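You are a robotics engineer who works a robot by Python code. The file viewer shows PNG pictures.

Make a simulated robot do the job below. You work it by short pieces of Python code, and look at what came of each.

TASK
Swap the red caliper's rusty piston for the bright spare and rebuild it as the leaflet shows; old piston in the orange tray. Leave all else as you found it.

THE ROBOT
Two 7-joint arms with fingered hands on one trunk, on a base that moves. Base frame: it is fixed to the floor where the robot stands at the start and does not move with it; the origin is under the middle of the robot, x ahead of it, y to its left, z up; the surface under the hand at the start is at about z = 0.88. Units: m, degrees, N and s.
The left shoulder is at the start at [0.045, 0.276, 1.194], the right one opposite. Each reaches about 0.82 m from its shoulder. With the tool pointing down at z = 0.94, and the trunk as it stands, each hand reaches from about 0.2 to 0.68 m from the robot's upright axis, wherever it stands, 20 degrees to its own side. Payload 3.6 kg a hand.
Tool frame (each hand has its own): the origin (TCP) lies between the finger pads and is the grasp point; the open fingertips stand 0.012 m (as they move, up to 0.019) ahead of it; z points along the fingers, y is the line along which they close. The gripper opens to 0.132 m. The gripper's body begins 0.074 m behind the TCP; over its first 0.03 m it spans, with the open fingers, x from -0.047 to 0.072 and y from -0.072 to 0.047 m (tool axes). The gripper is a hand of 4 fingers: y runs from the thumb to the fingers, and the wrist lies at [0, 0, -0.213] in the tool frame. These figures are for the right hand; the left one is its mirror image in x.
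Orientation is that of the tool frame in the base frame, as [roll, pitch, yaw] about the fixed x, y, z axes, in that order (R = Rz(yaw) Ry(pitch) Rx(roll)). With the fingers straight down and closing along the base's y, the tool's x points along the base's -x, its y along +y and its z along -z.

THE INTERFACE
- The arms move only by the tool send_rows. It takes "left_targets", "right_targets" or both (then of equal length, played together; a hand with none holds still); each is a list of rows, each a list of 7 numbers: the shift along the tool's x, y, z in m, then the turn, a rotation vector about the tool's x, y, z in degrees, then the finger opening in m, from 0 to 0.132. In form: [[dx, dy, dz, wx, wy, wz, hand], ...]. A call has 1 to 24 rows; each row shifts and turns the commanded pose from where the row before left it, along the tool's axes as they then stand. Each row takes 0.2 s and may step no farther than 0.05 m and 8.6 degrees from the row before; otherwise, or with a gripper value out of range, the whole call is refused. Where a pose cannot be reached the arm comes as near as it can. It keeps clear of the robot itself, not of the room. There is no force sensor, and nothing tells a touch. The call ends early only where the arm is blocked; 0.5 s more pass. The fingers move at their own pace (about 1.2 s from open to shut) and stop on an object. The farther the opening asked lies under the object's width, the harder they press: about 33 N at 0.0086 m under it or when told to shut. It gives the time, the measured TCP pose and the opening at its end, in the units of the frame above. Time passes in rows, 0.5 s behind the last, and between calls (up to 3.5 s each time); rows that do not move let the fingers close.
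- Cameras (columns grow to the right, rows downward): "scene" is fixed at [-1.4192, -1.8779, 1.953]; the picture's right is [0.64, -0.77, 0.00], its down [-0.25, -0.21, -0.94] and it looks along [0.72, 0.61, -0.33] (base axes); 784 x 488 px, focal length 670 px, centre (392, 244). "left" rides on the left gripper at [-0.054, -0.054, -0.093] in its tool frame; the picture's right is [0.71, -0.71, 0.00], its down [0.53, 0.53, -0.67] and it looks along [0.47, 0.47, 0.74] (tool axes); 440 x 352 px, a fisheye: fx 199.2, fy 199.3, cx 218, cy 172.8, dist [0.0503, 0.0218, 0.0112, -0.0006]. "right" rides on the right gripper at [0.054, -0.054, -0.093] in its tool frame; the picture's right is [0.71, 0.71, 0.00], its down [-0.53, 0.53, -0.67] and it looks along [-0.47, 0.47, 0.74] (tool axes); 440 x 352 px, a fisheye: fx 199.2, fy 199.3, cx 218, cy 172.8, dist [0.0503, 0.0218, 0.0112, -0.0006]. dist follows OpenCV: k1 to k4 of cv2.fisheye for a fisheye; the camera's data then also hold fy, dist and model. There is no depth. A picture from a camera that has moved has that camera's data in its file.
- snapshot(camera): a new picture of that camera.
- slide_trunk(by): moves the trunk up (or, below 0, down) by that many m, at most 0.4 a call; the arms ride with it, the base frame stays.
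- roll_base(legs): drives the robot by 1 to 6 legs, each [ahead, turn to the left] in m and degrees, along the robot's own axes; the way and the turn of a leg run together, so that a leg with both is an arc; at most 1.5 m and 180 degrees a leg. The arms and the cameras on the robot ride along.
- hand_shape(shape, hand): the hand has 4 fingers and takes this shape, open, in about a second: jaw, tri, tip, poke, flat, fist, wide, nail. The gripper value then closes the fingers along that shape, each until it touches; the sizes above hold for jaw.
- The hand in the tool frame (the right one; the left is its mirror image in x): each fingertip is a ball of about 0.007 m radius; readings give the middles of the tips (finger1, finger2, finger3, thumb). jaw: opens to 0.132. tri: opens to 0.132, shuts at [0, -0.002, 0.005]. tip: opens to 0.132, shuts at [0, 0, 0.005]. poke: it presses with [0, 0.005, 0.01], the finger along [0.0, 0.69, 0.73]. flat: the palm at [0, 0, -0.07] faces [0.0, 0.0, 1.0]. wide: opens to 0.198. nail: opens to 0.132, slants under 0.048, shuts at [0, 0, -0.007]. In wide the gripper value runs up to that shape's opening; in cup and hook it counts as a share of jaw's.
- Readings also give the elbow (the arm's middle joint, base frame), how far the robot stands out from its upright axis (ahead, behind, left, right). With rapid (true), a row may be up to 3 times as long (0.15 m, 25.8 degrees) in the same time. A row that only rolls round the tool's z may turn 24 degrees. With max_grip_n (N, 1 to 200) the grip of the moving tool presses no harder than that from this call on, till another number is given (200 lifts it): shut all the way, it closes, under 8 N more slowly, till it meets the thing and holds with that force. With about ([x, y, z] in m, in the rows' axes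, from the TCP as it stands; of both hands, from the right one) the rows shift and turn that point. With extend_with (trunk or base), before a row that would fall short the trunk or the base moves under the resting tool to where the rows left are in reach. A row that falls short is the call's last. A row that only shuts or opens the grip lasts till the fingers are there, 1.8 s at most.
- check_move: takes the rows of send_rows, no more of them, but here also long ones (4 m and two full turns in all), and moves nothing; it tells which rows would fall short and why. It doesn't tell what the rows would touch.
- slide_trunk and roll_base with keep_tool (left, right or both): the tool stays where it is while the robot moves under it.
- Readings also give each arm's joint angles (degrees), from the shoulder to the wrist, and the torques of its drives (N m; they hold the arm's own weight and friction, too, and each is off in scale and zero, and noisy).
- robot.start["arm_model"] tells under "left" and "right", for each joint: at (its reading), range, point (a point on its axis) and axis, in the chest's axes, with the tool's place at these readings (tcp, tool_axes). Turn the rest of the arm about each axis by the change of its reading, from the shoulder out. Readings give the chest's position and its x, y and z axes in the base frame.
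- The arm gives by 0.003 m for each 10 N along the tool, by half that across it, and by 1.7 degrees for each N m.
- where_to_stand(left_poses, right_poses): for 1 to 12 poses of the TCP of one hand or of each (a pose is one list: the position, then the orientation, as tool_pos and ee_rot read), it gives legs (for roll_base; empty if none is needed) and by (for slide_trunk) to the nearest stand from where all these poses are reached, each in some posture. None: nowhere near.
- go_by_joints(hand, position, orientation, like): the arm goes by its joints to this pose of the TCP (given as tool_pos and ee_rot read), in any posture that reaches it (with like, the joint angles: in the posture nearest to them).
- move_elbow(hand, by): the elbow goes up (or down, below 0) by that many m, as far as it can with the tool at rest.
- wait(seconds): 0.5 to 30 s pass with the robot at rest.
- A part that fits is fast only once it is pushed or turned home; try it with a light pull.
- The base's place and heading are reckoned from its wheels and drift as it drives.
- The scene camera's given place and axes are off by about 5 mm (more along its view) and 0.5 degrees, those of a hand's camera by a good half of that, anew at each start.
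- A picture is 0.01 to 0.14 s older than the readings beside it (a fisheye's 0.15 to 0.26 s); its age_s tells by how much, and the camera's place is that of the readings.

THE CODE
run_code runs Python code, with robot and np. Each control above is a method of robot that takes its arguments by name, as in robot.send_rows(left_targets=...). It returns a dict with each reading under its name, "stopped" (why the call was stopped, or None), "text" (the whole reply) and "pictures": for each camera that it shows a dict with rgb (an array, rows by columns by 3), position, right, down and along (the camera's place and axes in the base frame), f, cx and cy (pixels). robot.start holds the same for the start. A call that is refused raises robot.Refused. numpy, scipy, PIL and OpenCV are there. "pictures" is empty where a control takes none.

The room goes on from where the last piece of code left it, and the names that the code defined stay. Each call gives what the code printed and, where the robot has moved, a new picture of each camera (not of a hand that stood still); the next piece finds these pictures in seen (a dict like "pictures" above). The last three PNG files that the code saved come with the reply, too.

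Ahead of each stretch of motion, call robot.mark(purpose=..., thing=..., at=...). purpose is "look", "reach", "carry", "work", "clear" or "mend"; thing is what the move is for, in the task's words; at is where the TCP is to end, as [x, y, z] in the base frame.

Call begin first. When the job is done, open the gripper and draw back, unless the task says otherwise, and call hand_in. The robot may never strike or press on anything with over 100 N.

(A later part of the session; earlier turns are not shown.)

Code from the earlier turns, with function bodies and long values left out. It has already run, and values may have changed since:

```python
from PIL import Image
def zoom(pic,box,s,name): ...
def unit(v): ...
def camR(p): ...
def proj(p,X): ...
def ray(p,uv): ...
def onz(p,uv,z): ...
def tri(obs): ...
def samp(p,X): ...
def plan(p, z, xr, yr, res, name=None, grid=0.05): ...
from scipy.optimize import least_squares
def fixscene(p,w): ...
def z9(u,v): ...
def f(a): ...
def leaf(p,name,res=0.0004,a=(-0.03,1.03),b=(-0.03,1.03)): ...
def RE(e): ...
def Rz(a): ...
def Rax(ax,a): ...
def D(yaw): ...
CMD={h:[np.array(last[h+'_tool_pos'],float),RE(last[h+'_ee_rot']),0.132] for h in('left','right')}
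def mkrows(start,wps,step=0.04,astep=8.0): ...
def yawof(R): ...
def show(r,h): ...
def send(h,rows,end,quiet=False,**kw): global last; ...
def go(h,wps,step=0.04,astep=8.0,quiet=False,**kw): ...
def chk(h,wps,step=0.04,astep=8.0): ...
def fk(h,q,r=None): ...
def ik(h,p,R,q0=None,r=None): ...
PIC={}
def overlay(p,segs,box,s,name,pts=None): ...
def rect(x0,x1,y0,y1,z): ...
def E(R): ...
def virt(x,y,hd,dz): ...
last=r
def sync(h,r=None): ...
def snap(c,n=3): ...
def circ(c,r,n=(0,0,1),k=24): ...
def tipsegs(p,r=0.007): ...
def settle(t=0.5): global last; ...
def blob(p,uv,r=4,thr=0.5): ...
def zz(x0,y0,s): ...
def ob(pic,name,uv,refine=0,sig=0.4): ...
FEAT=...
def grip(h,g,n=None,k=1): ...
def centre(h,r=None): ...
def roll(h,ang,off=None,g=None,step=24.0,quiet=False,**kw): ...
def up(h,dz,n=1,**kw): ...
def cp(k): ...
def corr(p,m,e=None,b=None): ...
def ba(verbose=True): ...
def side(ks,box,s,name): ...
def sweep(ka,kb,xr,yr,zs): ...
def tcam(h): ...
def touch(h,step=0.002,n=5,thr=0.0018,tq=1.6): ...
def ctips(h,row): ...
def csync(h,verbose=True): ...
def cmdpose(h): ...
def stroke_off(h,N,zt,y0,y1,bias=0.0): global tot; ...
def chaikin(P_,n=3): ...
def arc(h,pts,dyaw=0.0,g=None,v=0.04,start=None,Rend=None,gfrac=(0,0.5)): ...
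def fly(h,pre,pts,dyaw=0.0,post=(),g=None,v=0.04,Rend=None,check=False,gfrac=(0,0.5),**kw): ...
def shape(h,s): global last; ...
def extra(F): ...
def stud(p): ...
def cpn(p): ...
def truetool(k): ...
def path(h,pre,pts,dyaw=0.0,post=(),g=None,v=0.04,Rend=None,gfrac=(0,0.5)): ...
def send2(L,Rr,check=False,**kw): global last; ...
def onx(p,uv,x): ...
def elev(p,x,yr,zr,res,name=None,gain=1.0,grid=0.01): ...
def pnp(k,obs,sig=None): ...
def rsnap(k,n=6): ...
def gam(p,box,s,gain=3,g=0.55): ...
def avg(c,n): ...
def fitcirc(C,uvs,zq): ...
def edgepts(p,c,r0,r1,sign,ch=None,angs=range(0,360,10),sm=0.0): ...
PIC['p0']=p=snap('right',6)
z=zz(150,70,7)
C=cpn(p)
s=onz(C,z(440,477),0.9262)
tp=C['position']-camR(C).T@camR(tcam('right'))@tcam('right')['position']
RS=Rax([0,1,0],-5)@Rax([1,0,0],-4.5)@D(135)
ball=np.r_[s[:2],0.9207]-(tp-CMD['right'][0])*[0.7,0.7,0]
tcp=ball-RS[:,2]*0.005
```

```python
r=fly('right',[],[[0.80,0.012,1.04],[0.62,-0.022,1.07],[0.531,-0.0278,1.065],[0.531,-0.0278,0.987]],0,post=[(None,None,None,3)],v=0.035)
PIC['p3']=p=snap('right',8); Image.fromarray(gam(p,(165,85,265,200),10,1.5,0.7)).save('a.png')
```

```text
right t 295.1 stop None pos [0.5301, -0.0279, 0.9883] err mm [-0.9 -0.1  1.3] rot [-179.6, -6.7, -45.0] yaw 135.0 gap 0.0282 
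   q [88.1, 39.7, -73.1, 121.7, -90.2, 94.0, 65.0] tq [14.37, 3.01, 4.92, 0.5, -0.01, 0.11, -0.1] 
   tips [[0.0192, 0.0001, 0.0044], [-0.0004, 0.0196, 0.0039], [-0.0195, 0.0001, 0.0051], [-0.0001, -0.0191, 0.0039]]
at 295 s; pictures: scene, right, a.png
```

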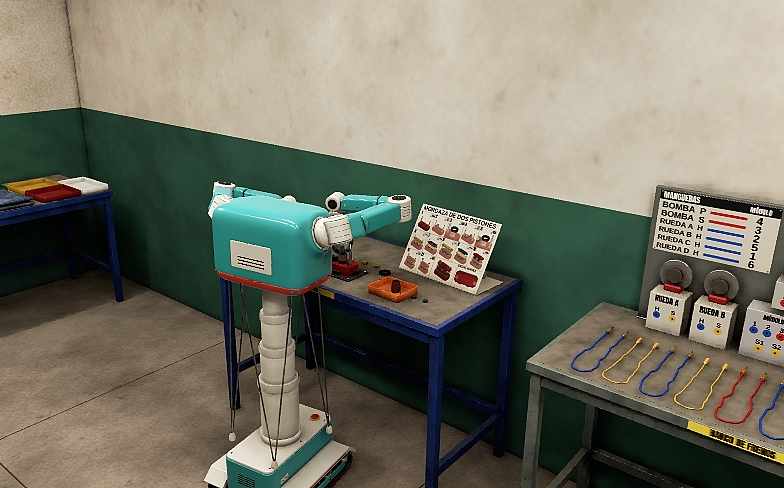

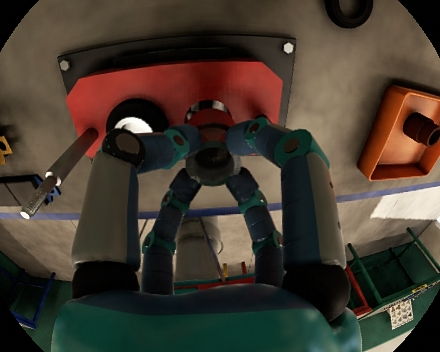

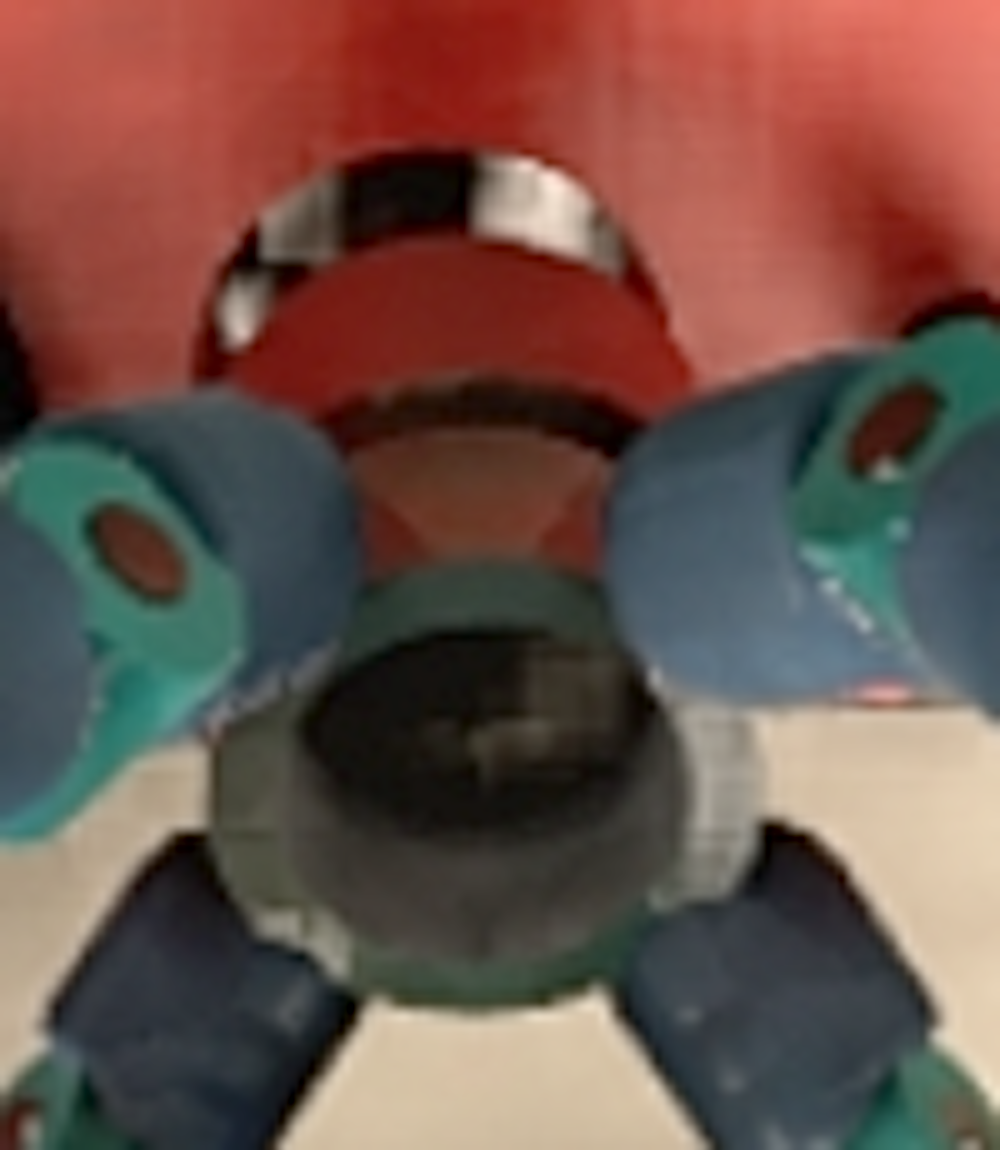

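```python
tp,tR=pnp('p3',[('bBR',blob(p,(288,48),5),0.3),('bBL',blob(p,(64,65),4),0.4)])
C=cp('p3'); z=zz(165,85,10)
bore=[z(*u) for u in((193,370),(225,265),(300,185),(430,150),(560,180),(640,260),(672,330))]
foot=[z(*u) for u in((250,340),(330,268),(450,238),(560,255),(640,305),(688,380))]
shl=[z(*u) for u in((330,420),(400,385),(480,373),(570,388),(640,425))]
rim=[z(*u) for u in((213,790),(765,770),(490,1008),(490,560),(400,998),(580,995))]
rin=[z(*u) for u in((290,790),(688,780),(490,628),(485,958))]
def cres(C,uvs,c,n,r):
    out=[]
    for u in uvs:
        d=ray(C,u); X=C['position']+d*((c-C['position'])@n)/(d@n); out.append(np.linalg.norm(X-c)-r)
    return np.array(out)
sb=least_squares(lambda x:np.r_[cres(C,bore,np.r_[x[:2],0.930],np.array([0,0,1.]),x[2])/0.0002,(x[2]-0.0194)/0.0003],[0.531,-0.028,0.0194],x_scale=0.001); print('bore',sb.x.round(4))
def f(x):
    c=x[:3]; n=unit([x[3],x[4],1]); R_=x[5]
    return np.r_[cres(C,rim,c,n,0.016)/0.0003,cres(C,rin,c,n,0.012)/0.0004,cres(C,shl,c-0.016*n,n,R_)/0.0005,cres(C,foot,c-0.0445*n,n,R_)/0.0002,(R_-0.0187)/0.0004,(c[2]-(tp[2]+0.0008))/0.0007,x[3]/0.02,x[4]/0.02]
s=least_squares(f,np.r_[tp,0,0,0.0187],x_scale=0.001); x=s.x; n=unit([x[3],x[4],1]); print('top',x[:3].round(4),'tilt deg',np.degrees(x[3:5]).round(1),'R',x[5].round(4),'foot',(x[:3]-0.0445*n).round(4),s.fun.round(1))
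im=overlay(dict(C,rgb=gam(p,(0,0,440,352),1,1.5,0.7)),[circ(x[:3],0.016,n),circ(x[:3]-0.016*n,x[5],n),circ(x[:3]-0.0445*n,x[5],n),(circ(np.r_[sb.x[:2],0.93],sb.x[2]),(0,255,255))],(165,85,265,200),9,'a.png')
```

```text
p3 true tool [ 0.5297 -0.0284  0.9877] yaw 134.82 z [ 0.0904 -0.0805 -0.9926] cmd [ 0.531  -0.0278  0.987 ] res [ 0.2 -0.4  0.4  0.1]
bore [ 0.5309 -0.028   0.0195]
top [ 0.5284 -0.0288  0.9866] tilt deg [0.  0.5] R 0.0189 foot [ 0.5284 -0.0292  0.9421] [-0.1 -0.2 -0.9 -1.7 -1.1 -0.2 -1.1 -1.5 -1.7 -0.7  0.2  1.3  1.6  1.1
  0.  -0.2  0.1 -1.1 -0.4  0.4 -0.2  0.5 -2.7  0.   0.5]
at 295 s; pictures: a.png
```

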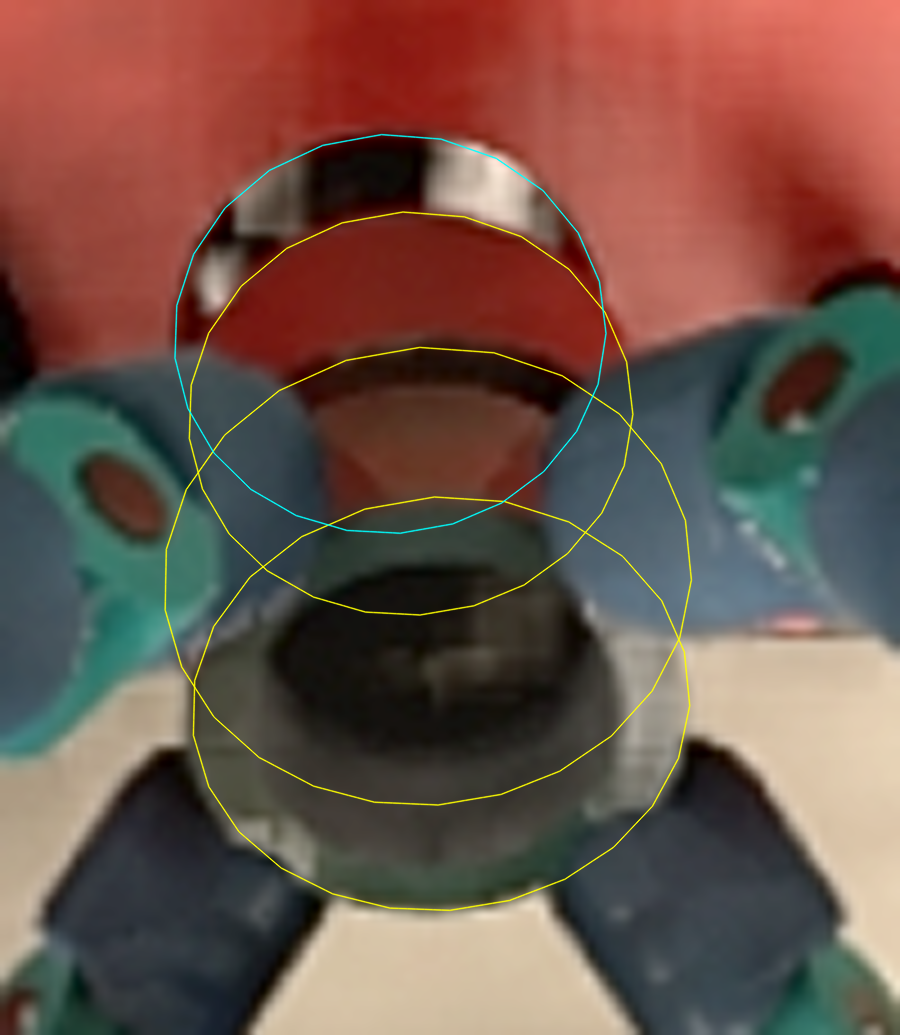

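```python
import inspect
print(CMD['right'][0], yawof(CMD['right'][1]), CMD['right'][2])
print(CMD['left'][0], CMD['left'][2])
print(last['text'][:1500])
```

```text
[ 0.531  -0.0278  0.987 ] 134.8247992934015 0.0
[0.522 0.3   0.912] 0.0
t: 295.1
left_tool_pos: [0.5223, 0.3003, 0.9132]
left_ee_rot: [-179.9, -0.1, 135.4]
left_finger_gap: 0.0652
left_shape: jaw
left_fingertips: [[-0.0366, -0.0003, 0.0049], [0.0004, 0.0368, 0.006], [0.0407, -0.0004, 0.0056], [0.0004, -0.0399, 0.0049]]
left_joint angles: [70.9, 61.3, -73.4, 118.5, -96.3, 82.4, -73.1]
left_joint torques: [10.66, 3.23, 4.58, -1.55, -0.18, 0.31, -0.06]
left_elbow: [0.3637, 0.5378, 1.171]
right_tool_pos: [0.5301, -0.0279, 0.9883]
right_ee_rot: [-179.6, -6.7, -45.0]
right_finger_gap: 0.0282
right_shape: jaw
right_fingertips: [[0.0192, 0.0001, 0.0044], [-0.0004, 0.0196, 0.0039], [-0.0195, 0.0001, 0.0051], [-0.0001, -0.0191, 0.0039]]
right_joint angles: [88.1, 39.7, -73.1, 121.7, -90.2, 94.0, 65.0]
right_joint torques: [14.37, 3.01, 4.92, 0.5, -0.01, 0.11, -0.1]
right_elbow: [0.5789, -0.2898, 1.2133]
right joints allow a turn about the tool's z of: [110.0, -230.0]
trunk travel left (down, up): [-0.45, 0.226]
robot x, y, heading: [0.1769, 0.0046, 10.2]
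stands out: [0.452, 0.259, 0.553, 0.422]
chest position: [0.1816, 0.0075, 1.1711]
chest axes: [[0.9836, 0.1789, -0.0226], [-0.179, 0.9839, 0.0], [0.0222, 0.004, 0.9997]]
at 295 s; pictures: none, as the robot has not moved
```

```python
p=snap('right'); PIC['p4']=p
print(type(p), p.keys() if isinstance(p,dict) else None)
zoom(p,(0,0,440,352),2,'a.png')
ps=snap('scene'); zoom(ps,(300,100,700,400),3,'b.png')
```

```text
<class 'dict'> dict_keys(['position', 'right', 'down', 'along', 'f', 'cx', 'cy', 'fy', 'dist', 'model', 'age_s', 'rgb', 'hand', 'tp', 'tR', 'tips'])
at 295 s; pictures: a.png, b.png
```

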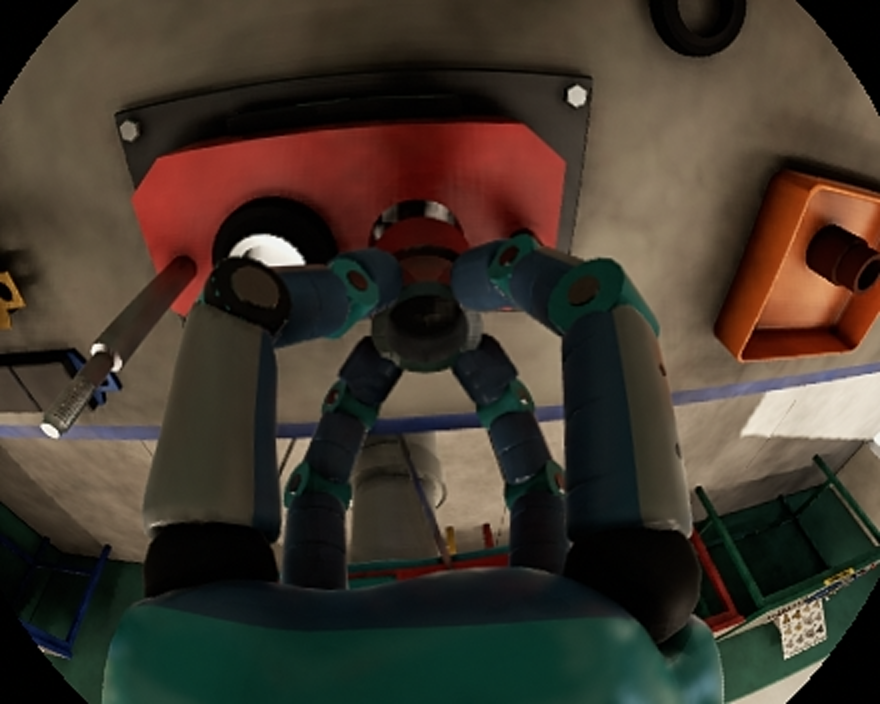

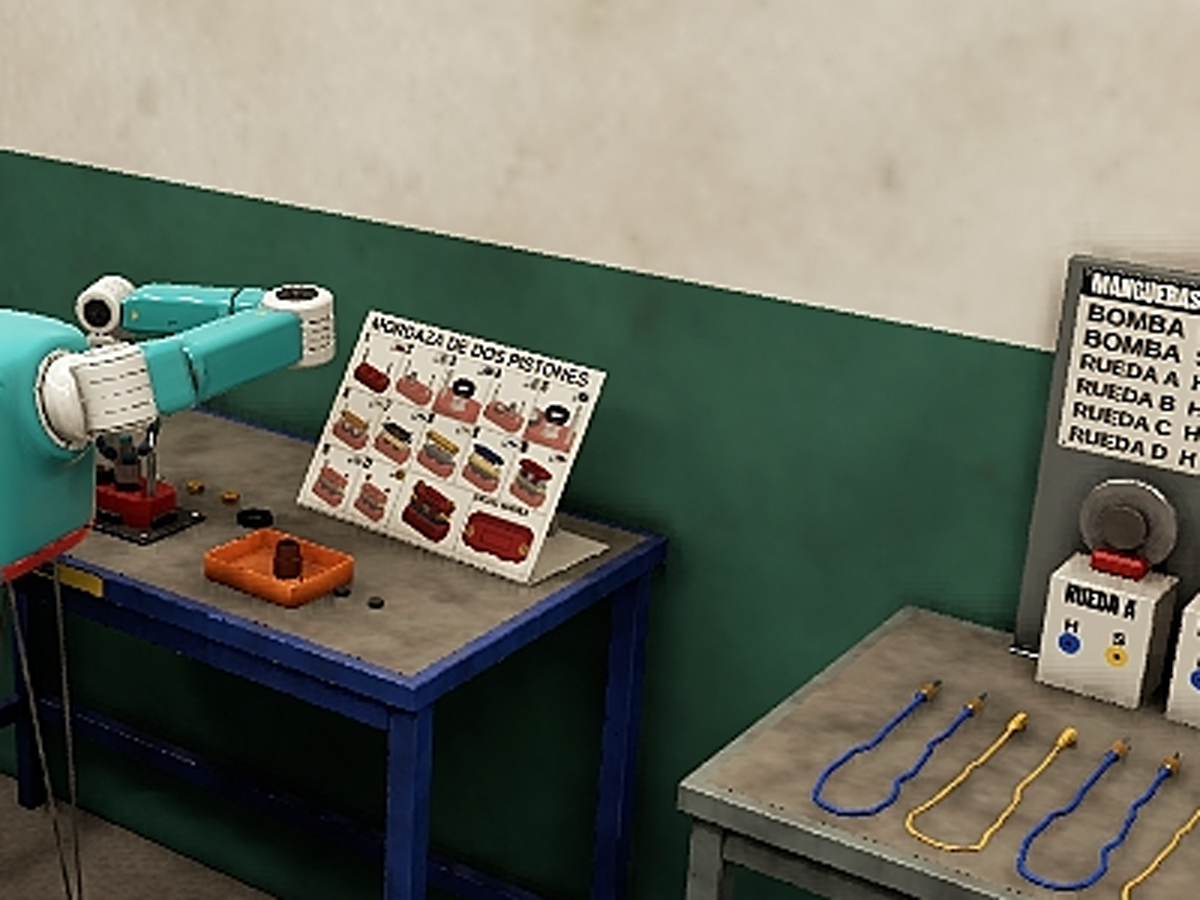

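```python
robot.mark(purpose="carry", thing="bright spare piston", at=[0.5328,-0.0268,0.9455])
go('right',[(np.array([0.5326,-0.0268,0.981]),None,None,1),(np.array([0.5326,-0.0268,0.9775]),None,None,1)])
print(last['right_tool_pos'], last['right_joint torques'])
p=snap('right'); PIC['p5']=p
zoom(p,(165,80,255,190),9,'a.png')
```

```text
right t 296.0 stop None pos [0.5307, -0.0273, 0.9777] err mm [-1.9 -0.5  0.2] rot [-179.6, -6.7, -45.0] yaw 135.0 gap 0.0281 
   q [87.2, 39.2, -74.1, 121.1, -91.7, 93.3, 64.7] tq [14.2, 2.61, 4.9, 0.17, -0.09, 0.22, 0.03] 
   tips [[0.0192, 0.0001, 0.0044], [-0.0004, 0.0196, 0.0039], [-0.0195, 0.0001, 0.0051], [-0.0001, -0.0191, 0.0039]]
[0.5307, -0.0273, 0.9777] [14.2, 2.61, 4.9, 0.17, -0.09, 0.22, 0.03]
at 296 s; pictures: scene, right, a.png
```

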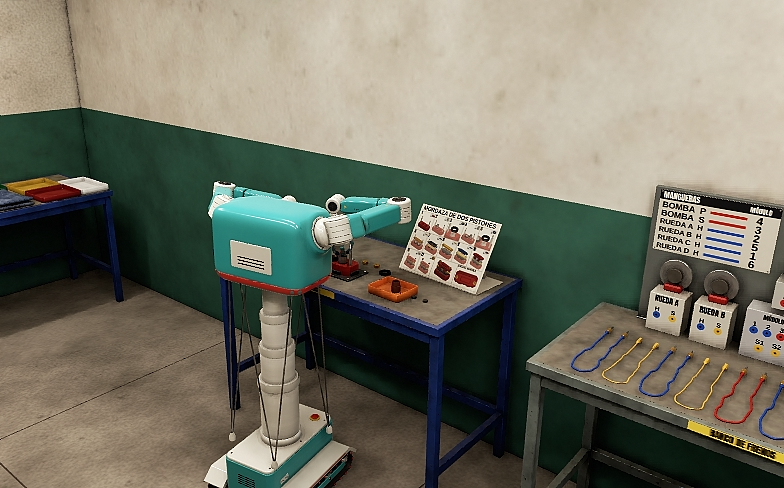

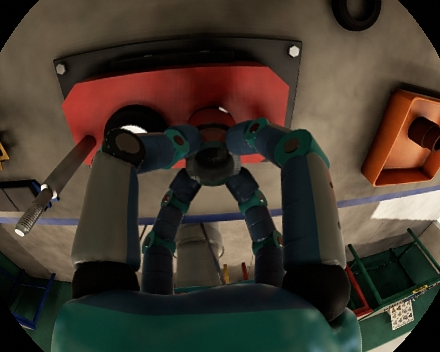

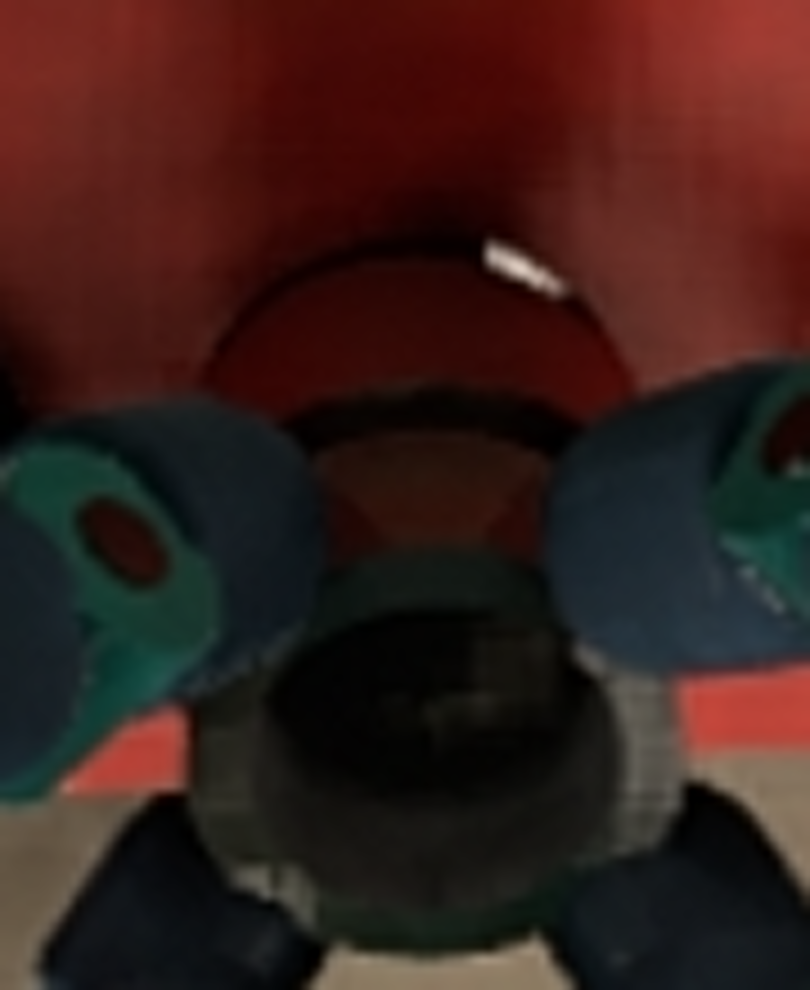

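```python
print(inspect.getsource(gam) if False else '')
p=snap('right',5); PIC['p5']=p
im=gam(p,(180,98,245,135),14,3,0.55)
print(type(im))
try:
    im.save('a.png')
except Exception as e:
    from PIL import Image
    Image.fromarray(im).save('a.png')
```

```text
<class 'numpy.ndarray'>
at 296 s; pictures: a.png
```

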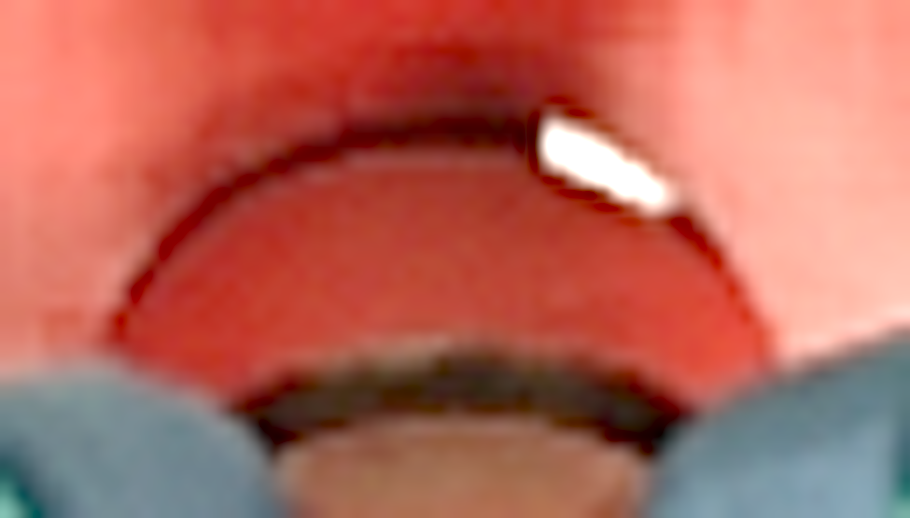

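```python
go('right',[(np.array([0.5330,-0.0268,0.9745]),None,None,1),(np.array([0.5330,-0.0268,0.9715]),None,None,1)])
p=snap('right',3); PIC['p6']=p
from PIL import Image
Image.fromarray(gam(p,(180,98,245,135),14,3,0.55)).save('a.png')
```

```text
right t 296.9 stop None pos [0.5325, -0.0267, 0.9721] err mm [-0.5  0.1  0.6] rot [-179.6, -6.8, -45.3] yaw 134.7 gap 0.0282 
   q [86.8, 39.0, -74.6, 121.1, -92.5, 93.0, 64.7] tq [12.78, 1.8, 3.9, 0.43, 0.02, 0.0, -0.03] 
   tips [[0.0192, 0.0001, 0.0044], [-0.0002, 0.0199, 0.0037], [-0.0208, 0.0002, 0.0041], [0.0001, -0.0173, 0.004]]
at 297 s; pictures: scene, right, a.png
```

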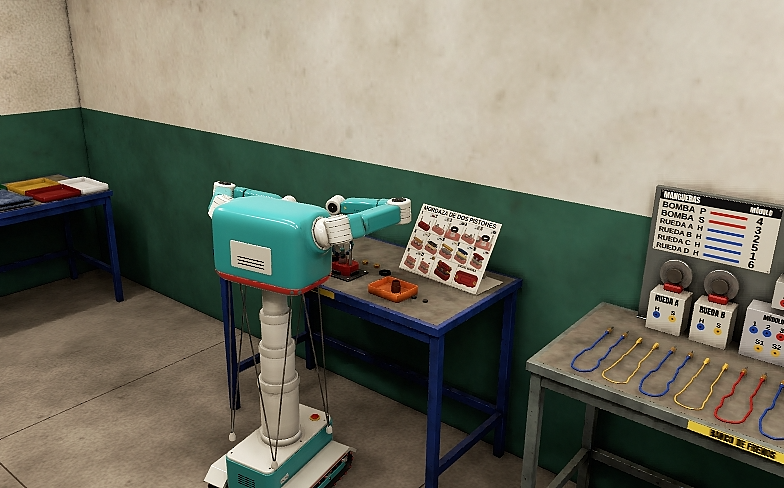

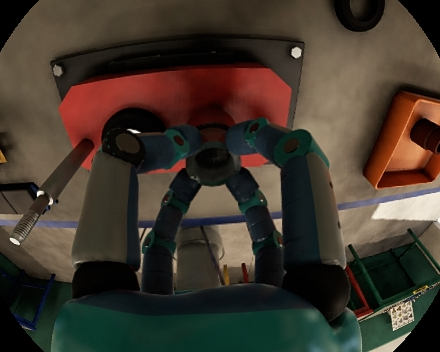

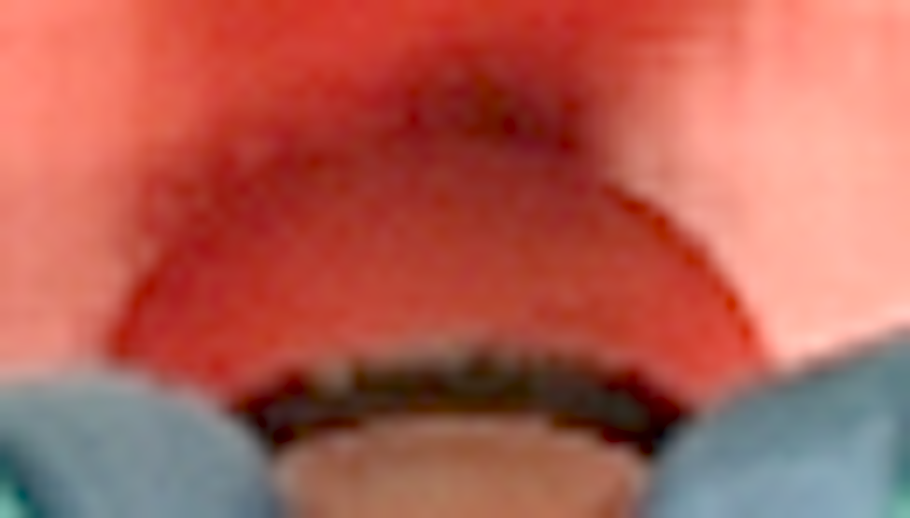

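```python
p=snap('right',6); PIC['p6']=p
a=gam(PIC['p5'],(178,95,248,192),9,2.2,0.6); b=gam(PIC['p6'],(178,95,248,192),9,2.2,0.6)
Image.fromarray(np.hstack([a,b])).save('a.png')
for k in ('p5','p6'):
    P=PIC[k]
    C=cp(k)
    obs=[]
    for f in ('bFL','bFR'):
        uv=proj(C,FEAT[f]); b_=blob(P,uv,5)
        print(k,f,np.round(uv,1),b_)
print(FEAT.keys())
```

```text
p5 bFL [ 92.7 167.8] (np.float64(87.63), np.float64(168.32))
p5 bFR [279.2 156. ] (np.float64(272.02), np.float64(165.85))
p6 bFL [ 92.8 170.1] (np.float64(86.84), np.float64(170.77))
p6 bFR [280.8 158.4] (np.float64(273.98), np.float64(167.9))
dict_keys(['bFR', 'bBR', 'bFL', 'bBL', 'nR', 'nL', 'spare', 'sR', 'bossF', 'bossB', 'wR', 'sL', 'wL', 'bossLB', 'bossLF', 'brLF', 'brLB', 'N1', 'N2', 'W1', 'W2'])
at 297 s; pictures: a.png
```

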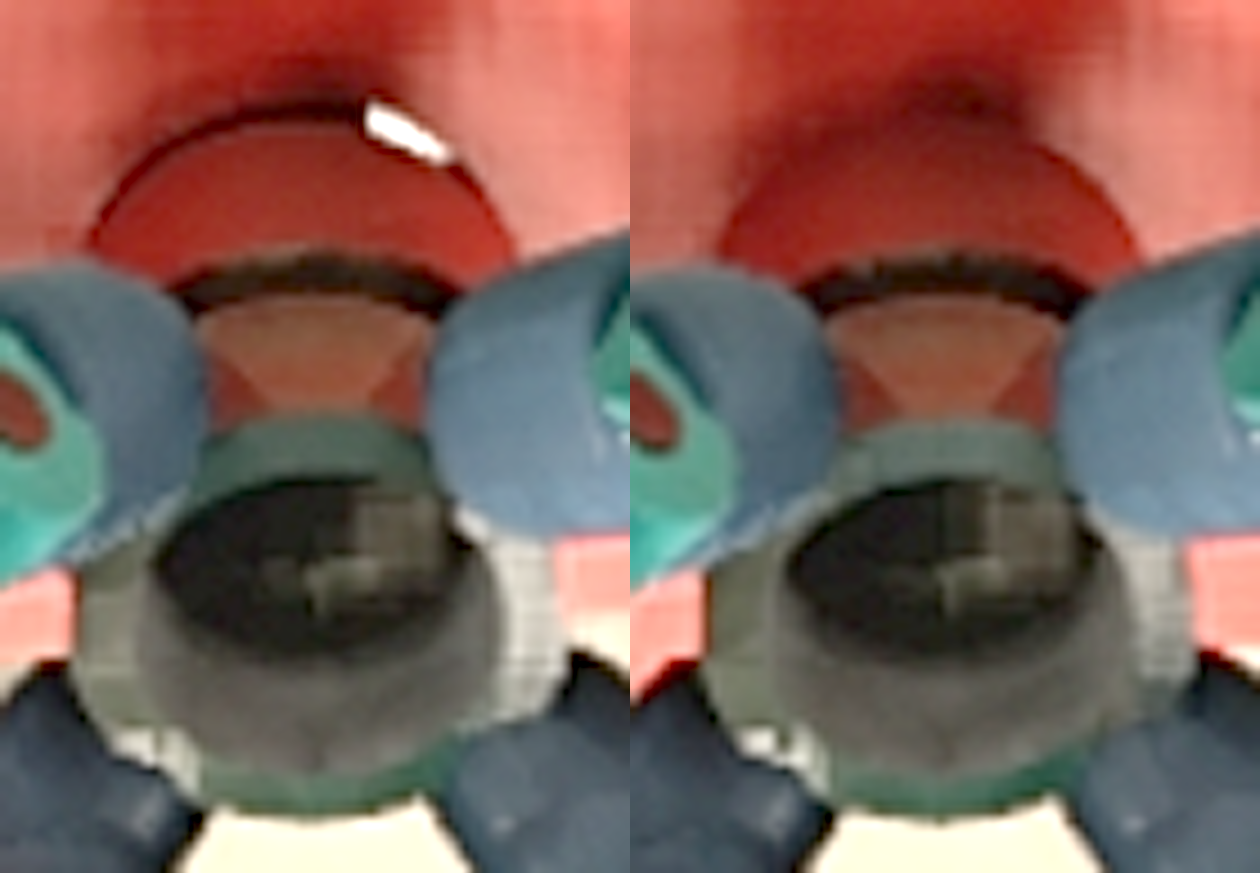

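```python
for k in ('p5','p6'):
    P=PIC[k]; C=cp(k)
    obs=[]
    for f in ('bBL','bBR','sL'):
        uv=proj(C,FEAT[f]); b_=blob(P,uv,5)
        print(k,f,np.round(uv,1),np.round(b_,2))
        obs.append((f,b_,0.3))
    r=pnp(k,obs)
    print(k,'read',P['tp'],'pnp',r)
```

```text
p5 bBL [58.4 68.5] [60.23 69.23]
p5 bBR [294.8  50.4] [293.95  51.12]
p5 sL [ 17.1 233.6] [ 18.96 232.26]
p5 true tool [ 0.532  -0.027   0.9772] yaw 134.89 z [ 0.0914 -0.0797 -0.9926] cmd [ 0.533  -0.0268  0.9715] res [-1.8 -0.2  0.8  0.2  0.5 -0.2]
p5 read [ 0.5307 -0.0273  0.9777] pnp (array([ 0.53202434, -0.02702444,  0.97716823]), array([[ 0.69985362, -0.7084105 ,  0.09143017],
       [-0.70396445, -0.70574849, -0.07970645],
       [ 0.12099159, -0.00858074, -0.99261644]]))
p6 bBL [57.7 70.2] [57.12 70.62]
p6 bBR [297.2  52. ] [296.04  52.22]
p6 sL [ 16.2 239.8] [ 14.14 240.8 ]
p6 true tool [ 0.5326 -0.0272  0.9724] yaw 134.91 z [ 0.0915 -0.0796 -0.9926] cmd [ 0.533  -0.0268  0.9715] res [-1.6  0.3  1.   0.1  0.7 -0.6]
p6 read [ 0.5325 -0.0267  0.9721] pnp (array([ 0.53257838, -0.02717618,  0.97235336]), array([[ 0.70005408, -0.70819719,  0.09154795],
       [-0.70376443, -0.70596096, -0.07959116],
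       [ 0.12099551, -0.00871007, -0.99261484]]))
at 297 s; pictures: none, as the robot has not moved
```

```python
import cv2
def truecam(k,tp,tR):
    P=PIC[k]; C=dict(cp(k))
    dR=tR@P['tR'].T
    C['position']=tp+dR@(np.array(C['position'])-P['tp'])
    for a in ('right','down','along'): C[a]=dR@np.array(C[a])
    return C
TT={}
ims=[]
for k in ('p5','p6'):
    P=PIC[k]; C=cp(k)
    obs=[(f,blob(P,proj(C,FEAT[f]),5),0.3) for f in ('bBL','bBR','sL')]
    tp,tR=pnp(k,obs); TT[k]=(tp,tR)
    Ct=truecam(k,tp,tR)
    box=(178,95,248,140); s=14
    im=np.ascontiguousarray(gam(P,box,s,2.2,0.6))
    for th in np.linspace(0,2*np.pi,60):
        u=proj(Ct,np.array([0.5309+0.0195*np.cos(th),-0.028+0.0195*np.sin(th),0.930]))
        cv2.circle(im,(int((u[0]+0.5-box[0])*s),int((u[1]+0.5-box[1])*s)),2,(0,255,0),-1)
    ims.append(im)
Image.fromarray(np.vstack(ims)).save('a.png')
```

```text
p5 true tool [ 0.532  -0.027   0.9772] yaw 134.89 z [ 0.0914 -0.0797 -0.9926] cmd [ 0.533  -0.0268  0.9715] res [-1.8 -0.2  0.8  0.2  0.5 -0.2]
p6 true tool [ 0.5326 -0.0272  0.9724] yaw 134.91 z [ 0.0915 -0.0796 -0.9926] cmd [ 0.533  -0.0268  0.9715] res [-1.6  0.3  1.   0.1  0.7 -0.6]
at 297 s; pictures: a.png
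```

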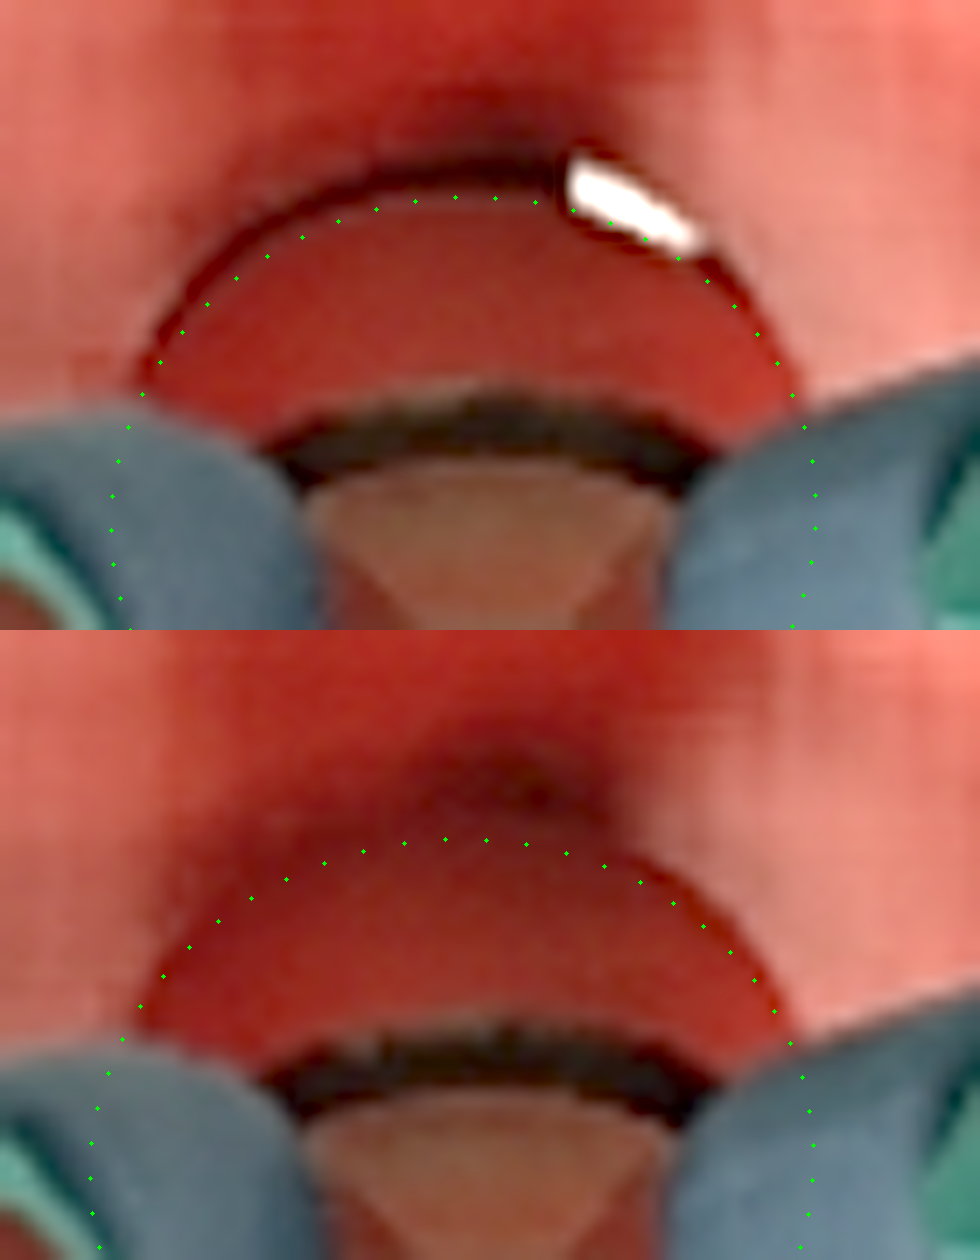

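```python
ims=[]
for k in ('p5','p6'):
    P=PIC[k]; Ct=cp(k)
    print([np.round(proj(Ct,FEAT[f]),2) for f in ('bBL','bBR','sL')])
    box=(178,95,248,140); s=14
    im=np.ascontiguousarray(gam(P,box,s,2.2,0.6))
    for th in np.linspace(0,2*np.pi,60):
        u=proj(Ct,np.array([0.5309+0.0195*np.cos(th),-0.028+0.0195*np.sin(th),0.930]))
        cv2.circle(im,(int((u[0]+0.5-box[0])*s),int((u[1]+0.5-box[1])*s)),2,(0,255,0),-1)
    ims.append(im)
Image.fromarray(np.vstack(ims)).save('a.png')
```

```text
[array([59.68, 69.17]), array([294.2 ,  51.18]), array([ 19.12, 232.19])]
[array([56.64, 70.71]), array([296.34,  52.25]), array([ 14.35, 240.61])]
at 297 s; pictures: a.png
```

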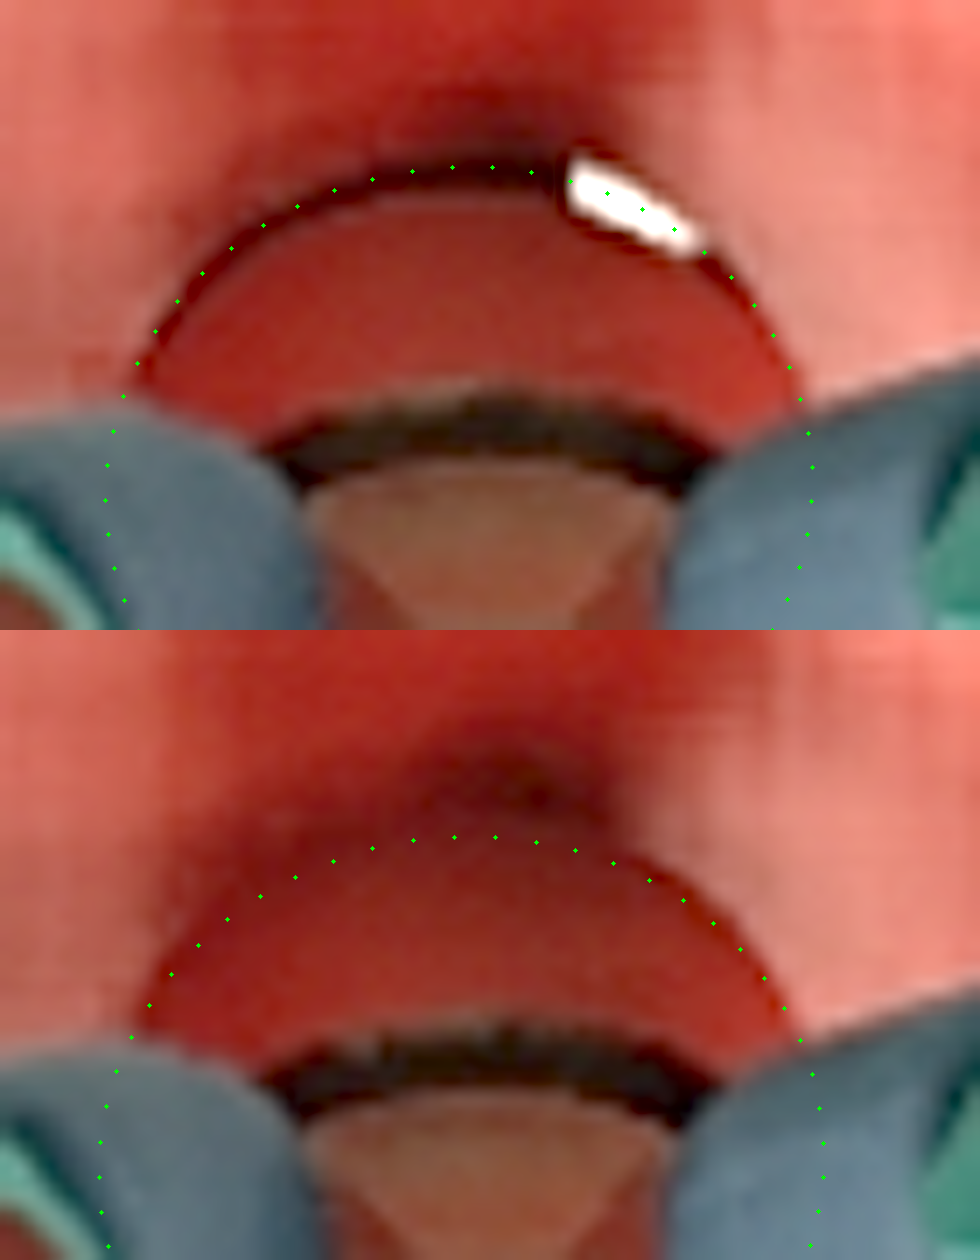

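```python
go('right',[(np.array([0.5320,-0.0269,0.9700]),None,None,1),(np.array([0.5318,-0.0269,0.9680]),None,None,1)])
p=snap('right',5); PIC['p7']=p
k='p7';P=p;C=cp(k)
obs=[(f,blob(P,proj(C,FEAT[f]),5),0.3) for f in ('bBL','bBR','sL')]
pnp(k,obs)
a=gam(PIC['p6'],(178,95,248,192),9,2.2,0.6); b=gam(PIC['p7'],(178,95,248,192),9,2.2,0.6)
Image.fromarray(np.hstack([a,b])).save('a.png')
```

```text
right t 297.8 stop None pos [0.5316, -0.0268, 0.972] err mm [-0.2  0.1  4. ] rot [-179.2, -7.0, -45.2] yaw 134.9 gap 0.0286 
   q [86.6, 39.0, -74.7, 121.6, -93.0, 92.9, 65.2] tq [11.06, 1.37, 2.22, 0.47, 0.16, -0.23, -0.07] 
   tips [[0.0179, -0.0001, 0.0037], [-0.0002, 0.0199, 0.0037], [-0.0208, 0.0002, 0.0041], [0.0001, -0.0173, 0.004]]
p7 true tool [ 0.531  -0.0275  0.9711] yaw 134.89 z [ 0.0977 -0.0767 -0.9923] cmd [ 0.5318 -0.0269  0.968 ] res [-2.  -0.   0.7  0.2  0.6 -0.5]
at 298 s; pictures: scene, a.png
```

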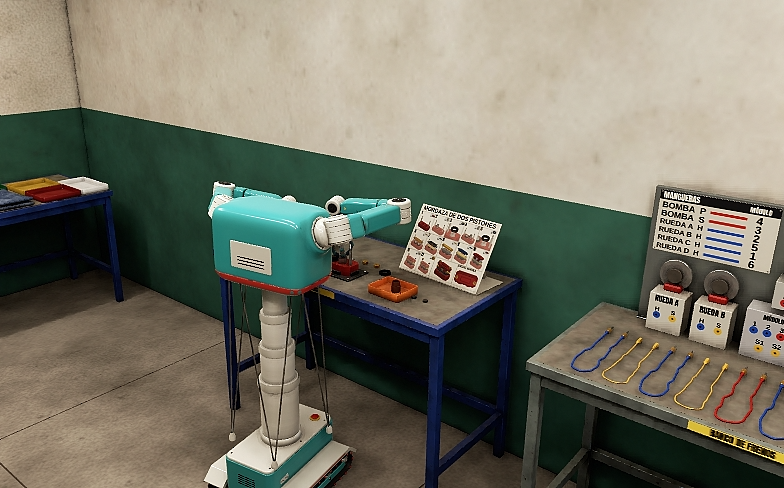

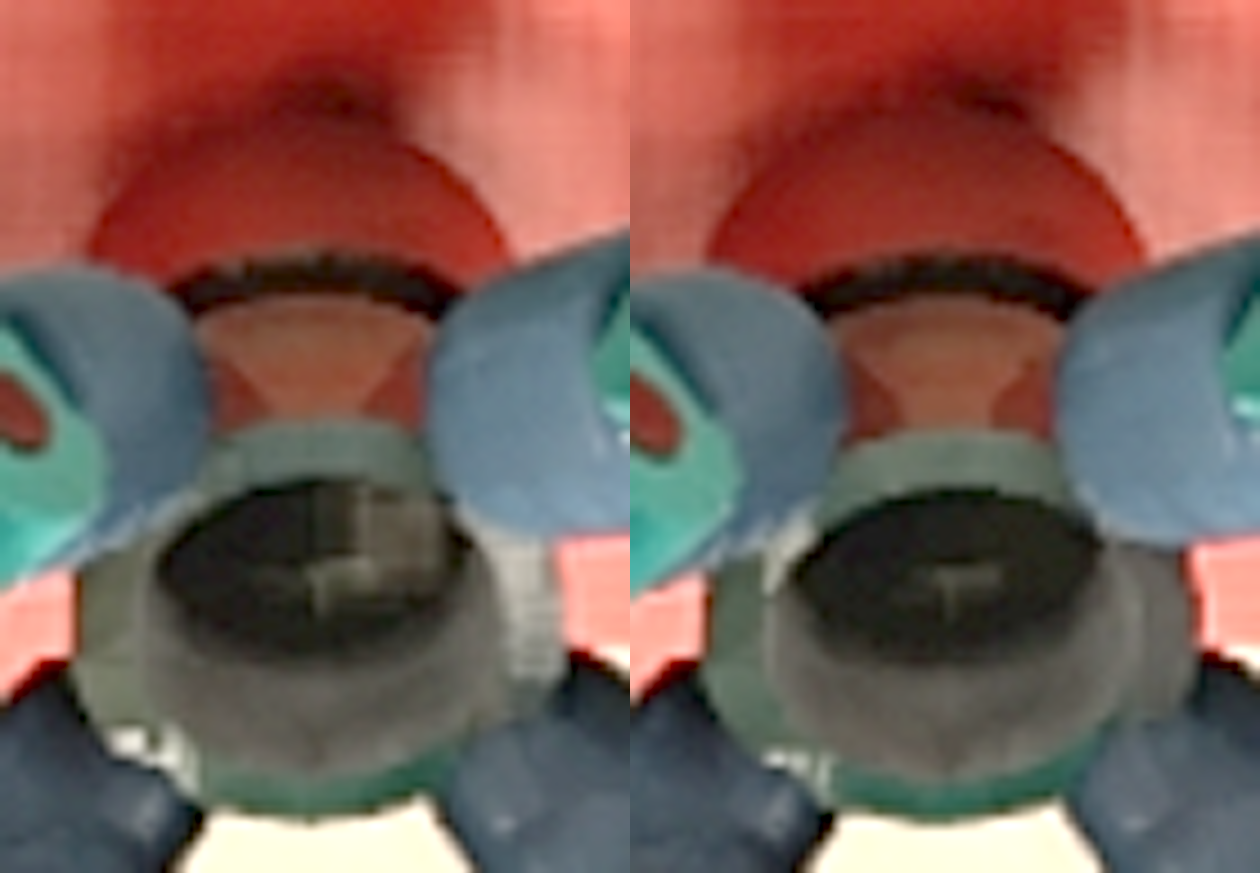

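```python
print(list(PIC.keys())[-30:])
for k in list(PIC.keys())[-16:]:
    P=PIC[k]
    print(k,P.get('hand'),np.round(P.get('tp',np.zeros(3)),4))
```

```text
['m1r', 'm2', 'm2r', 'm3', 'm3r', 'm4', 'm5', 'm5r', 'n0', 'n0l', 'n1', 'n2', 'n3', 'n4', 'n5', 'n6', 'o0', 'o1', 'o2', 'o3', 'o4', 'o5', 'p0', 'p1', 'p2', 'p3', 'p4', 'p5', 'p6', 'p7']
n5 right [ 0.6446 -0.1701  0.8926]
n6 right [ 0.6457 -0.1719  0.9221]
o0 right [ 0.5324 -0.0253  0.9745]
o1 right [ 0.5311 -0.0265  0.9443]
o2 right [ 0.5317 -0.0274  0.9507]
o3 right [ 0.5312 -0.0266  1.0053]
o4 right [ 0.5214 -0.3276  0.9295]
o5 right [ 0.5197 -0.327   0.9663]
p0 right [0.812  0.0163 0.9556]
p1 right [0.8136 0.0158 0.9259]
p2 right [0.8127 0.0169 0.9459]
p3 right [ 0.5301 -0.0279  0.9883]
p4 right [ 0.5301 -0.0279  0.9883]
p5 right [ 0.5307 -0.0273  0.9777]
p6 right [ 0.5325 -0.0267  0.9721]
p7 right [ 0.5316 -0.0268  0.972 ]
at 298 s; pictures: none, as the robot has not moved
```

```python
a=gam(PIC['o3'],(175,85,255,150),8,2.2,0.6); b=gam(PIC['p4'],(175,85,255,150),8,2.2,0.6)
c=gam(PIC['p1'],(175,85,255,150),8,2.2,0.6); d=gam(PIC['o2'],(175,85,255,150),8,2.2,0.6)
Image.fromarray(np.vstack([np.hstack([a,b]),np.hstack([c,d])])).save('a.png')
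pl=snap('left',3); zoom(pl,(0,0,440,352),2,'b.png')
ps=snap('scene',6); zoom(ps,(325,235,375,285),18,'c.png')
```

```text
at 298 s; pictures: a.png, b.png, c.png
```

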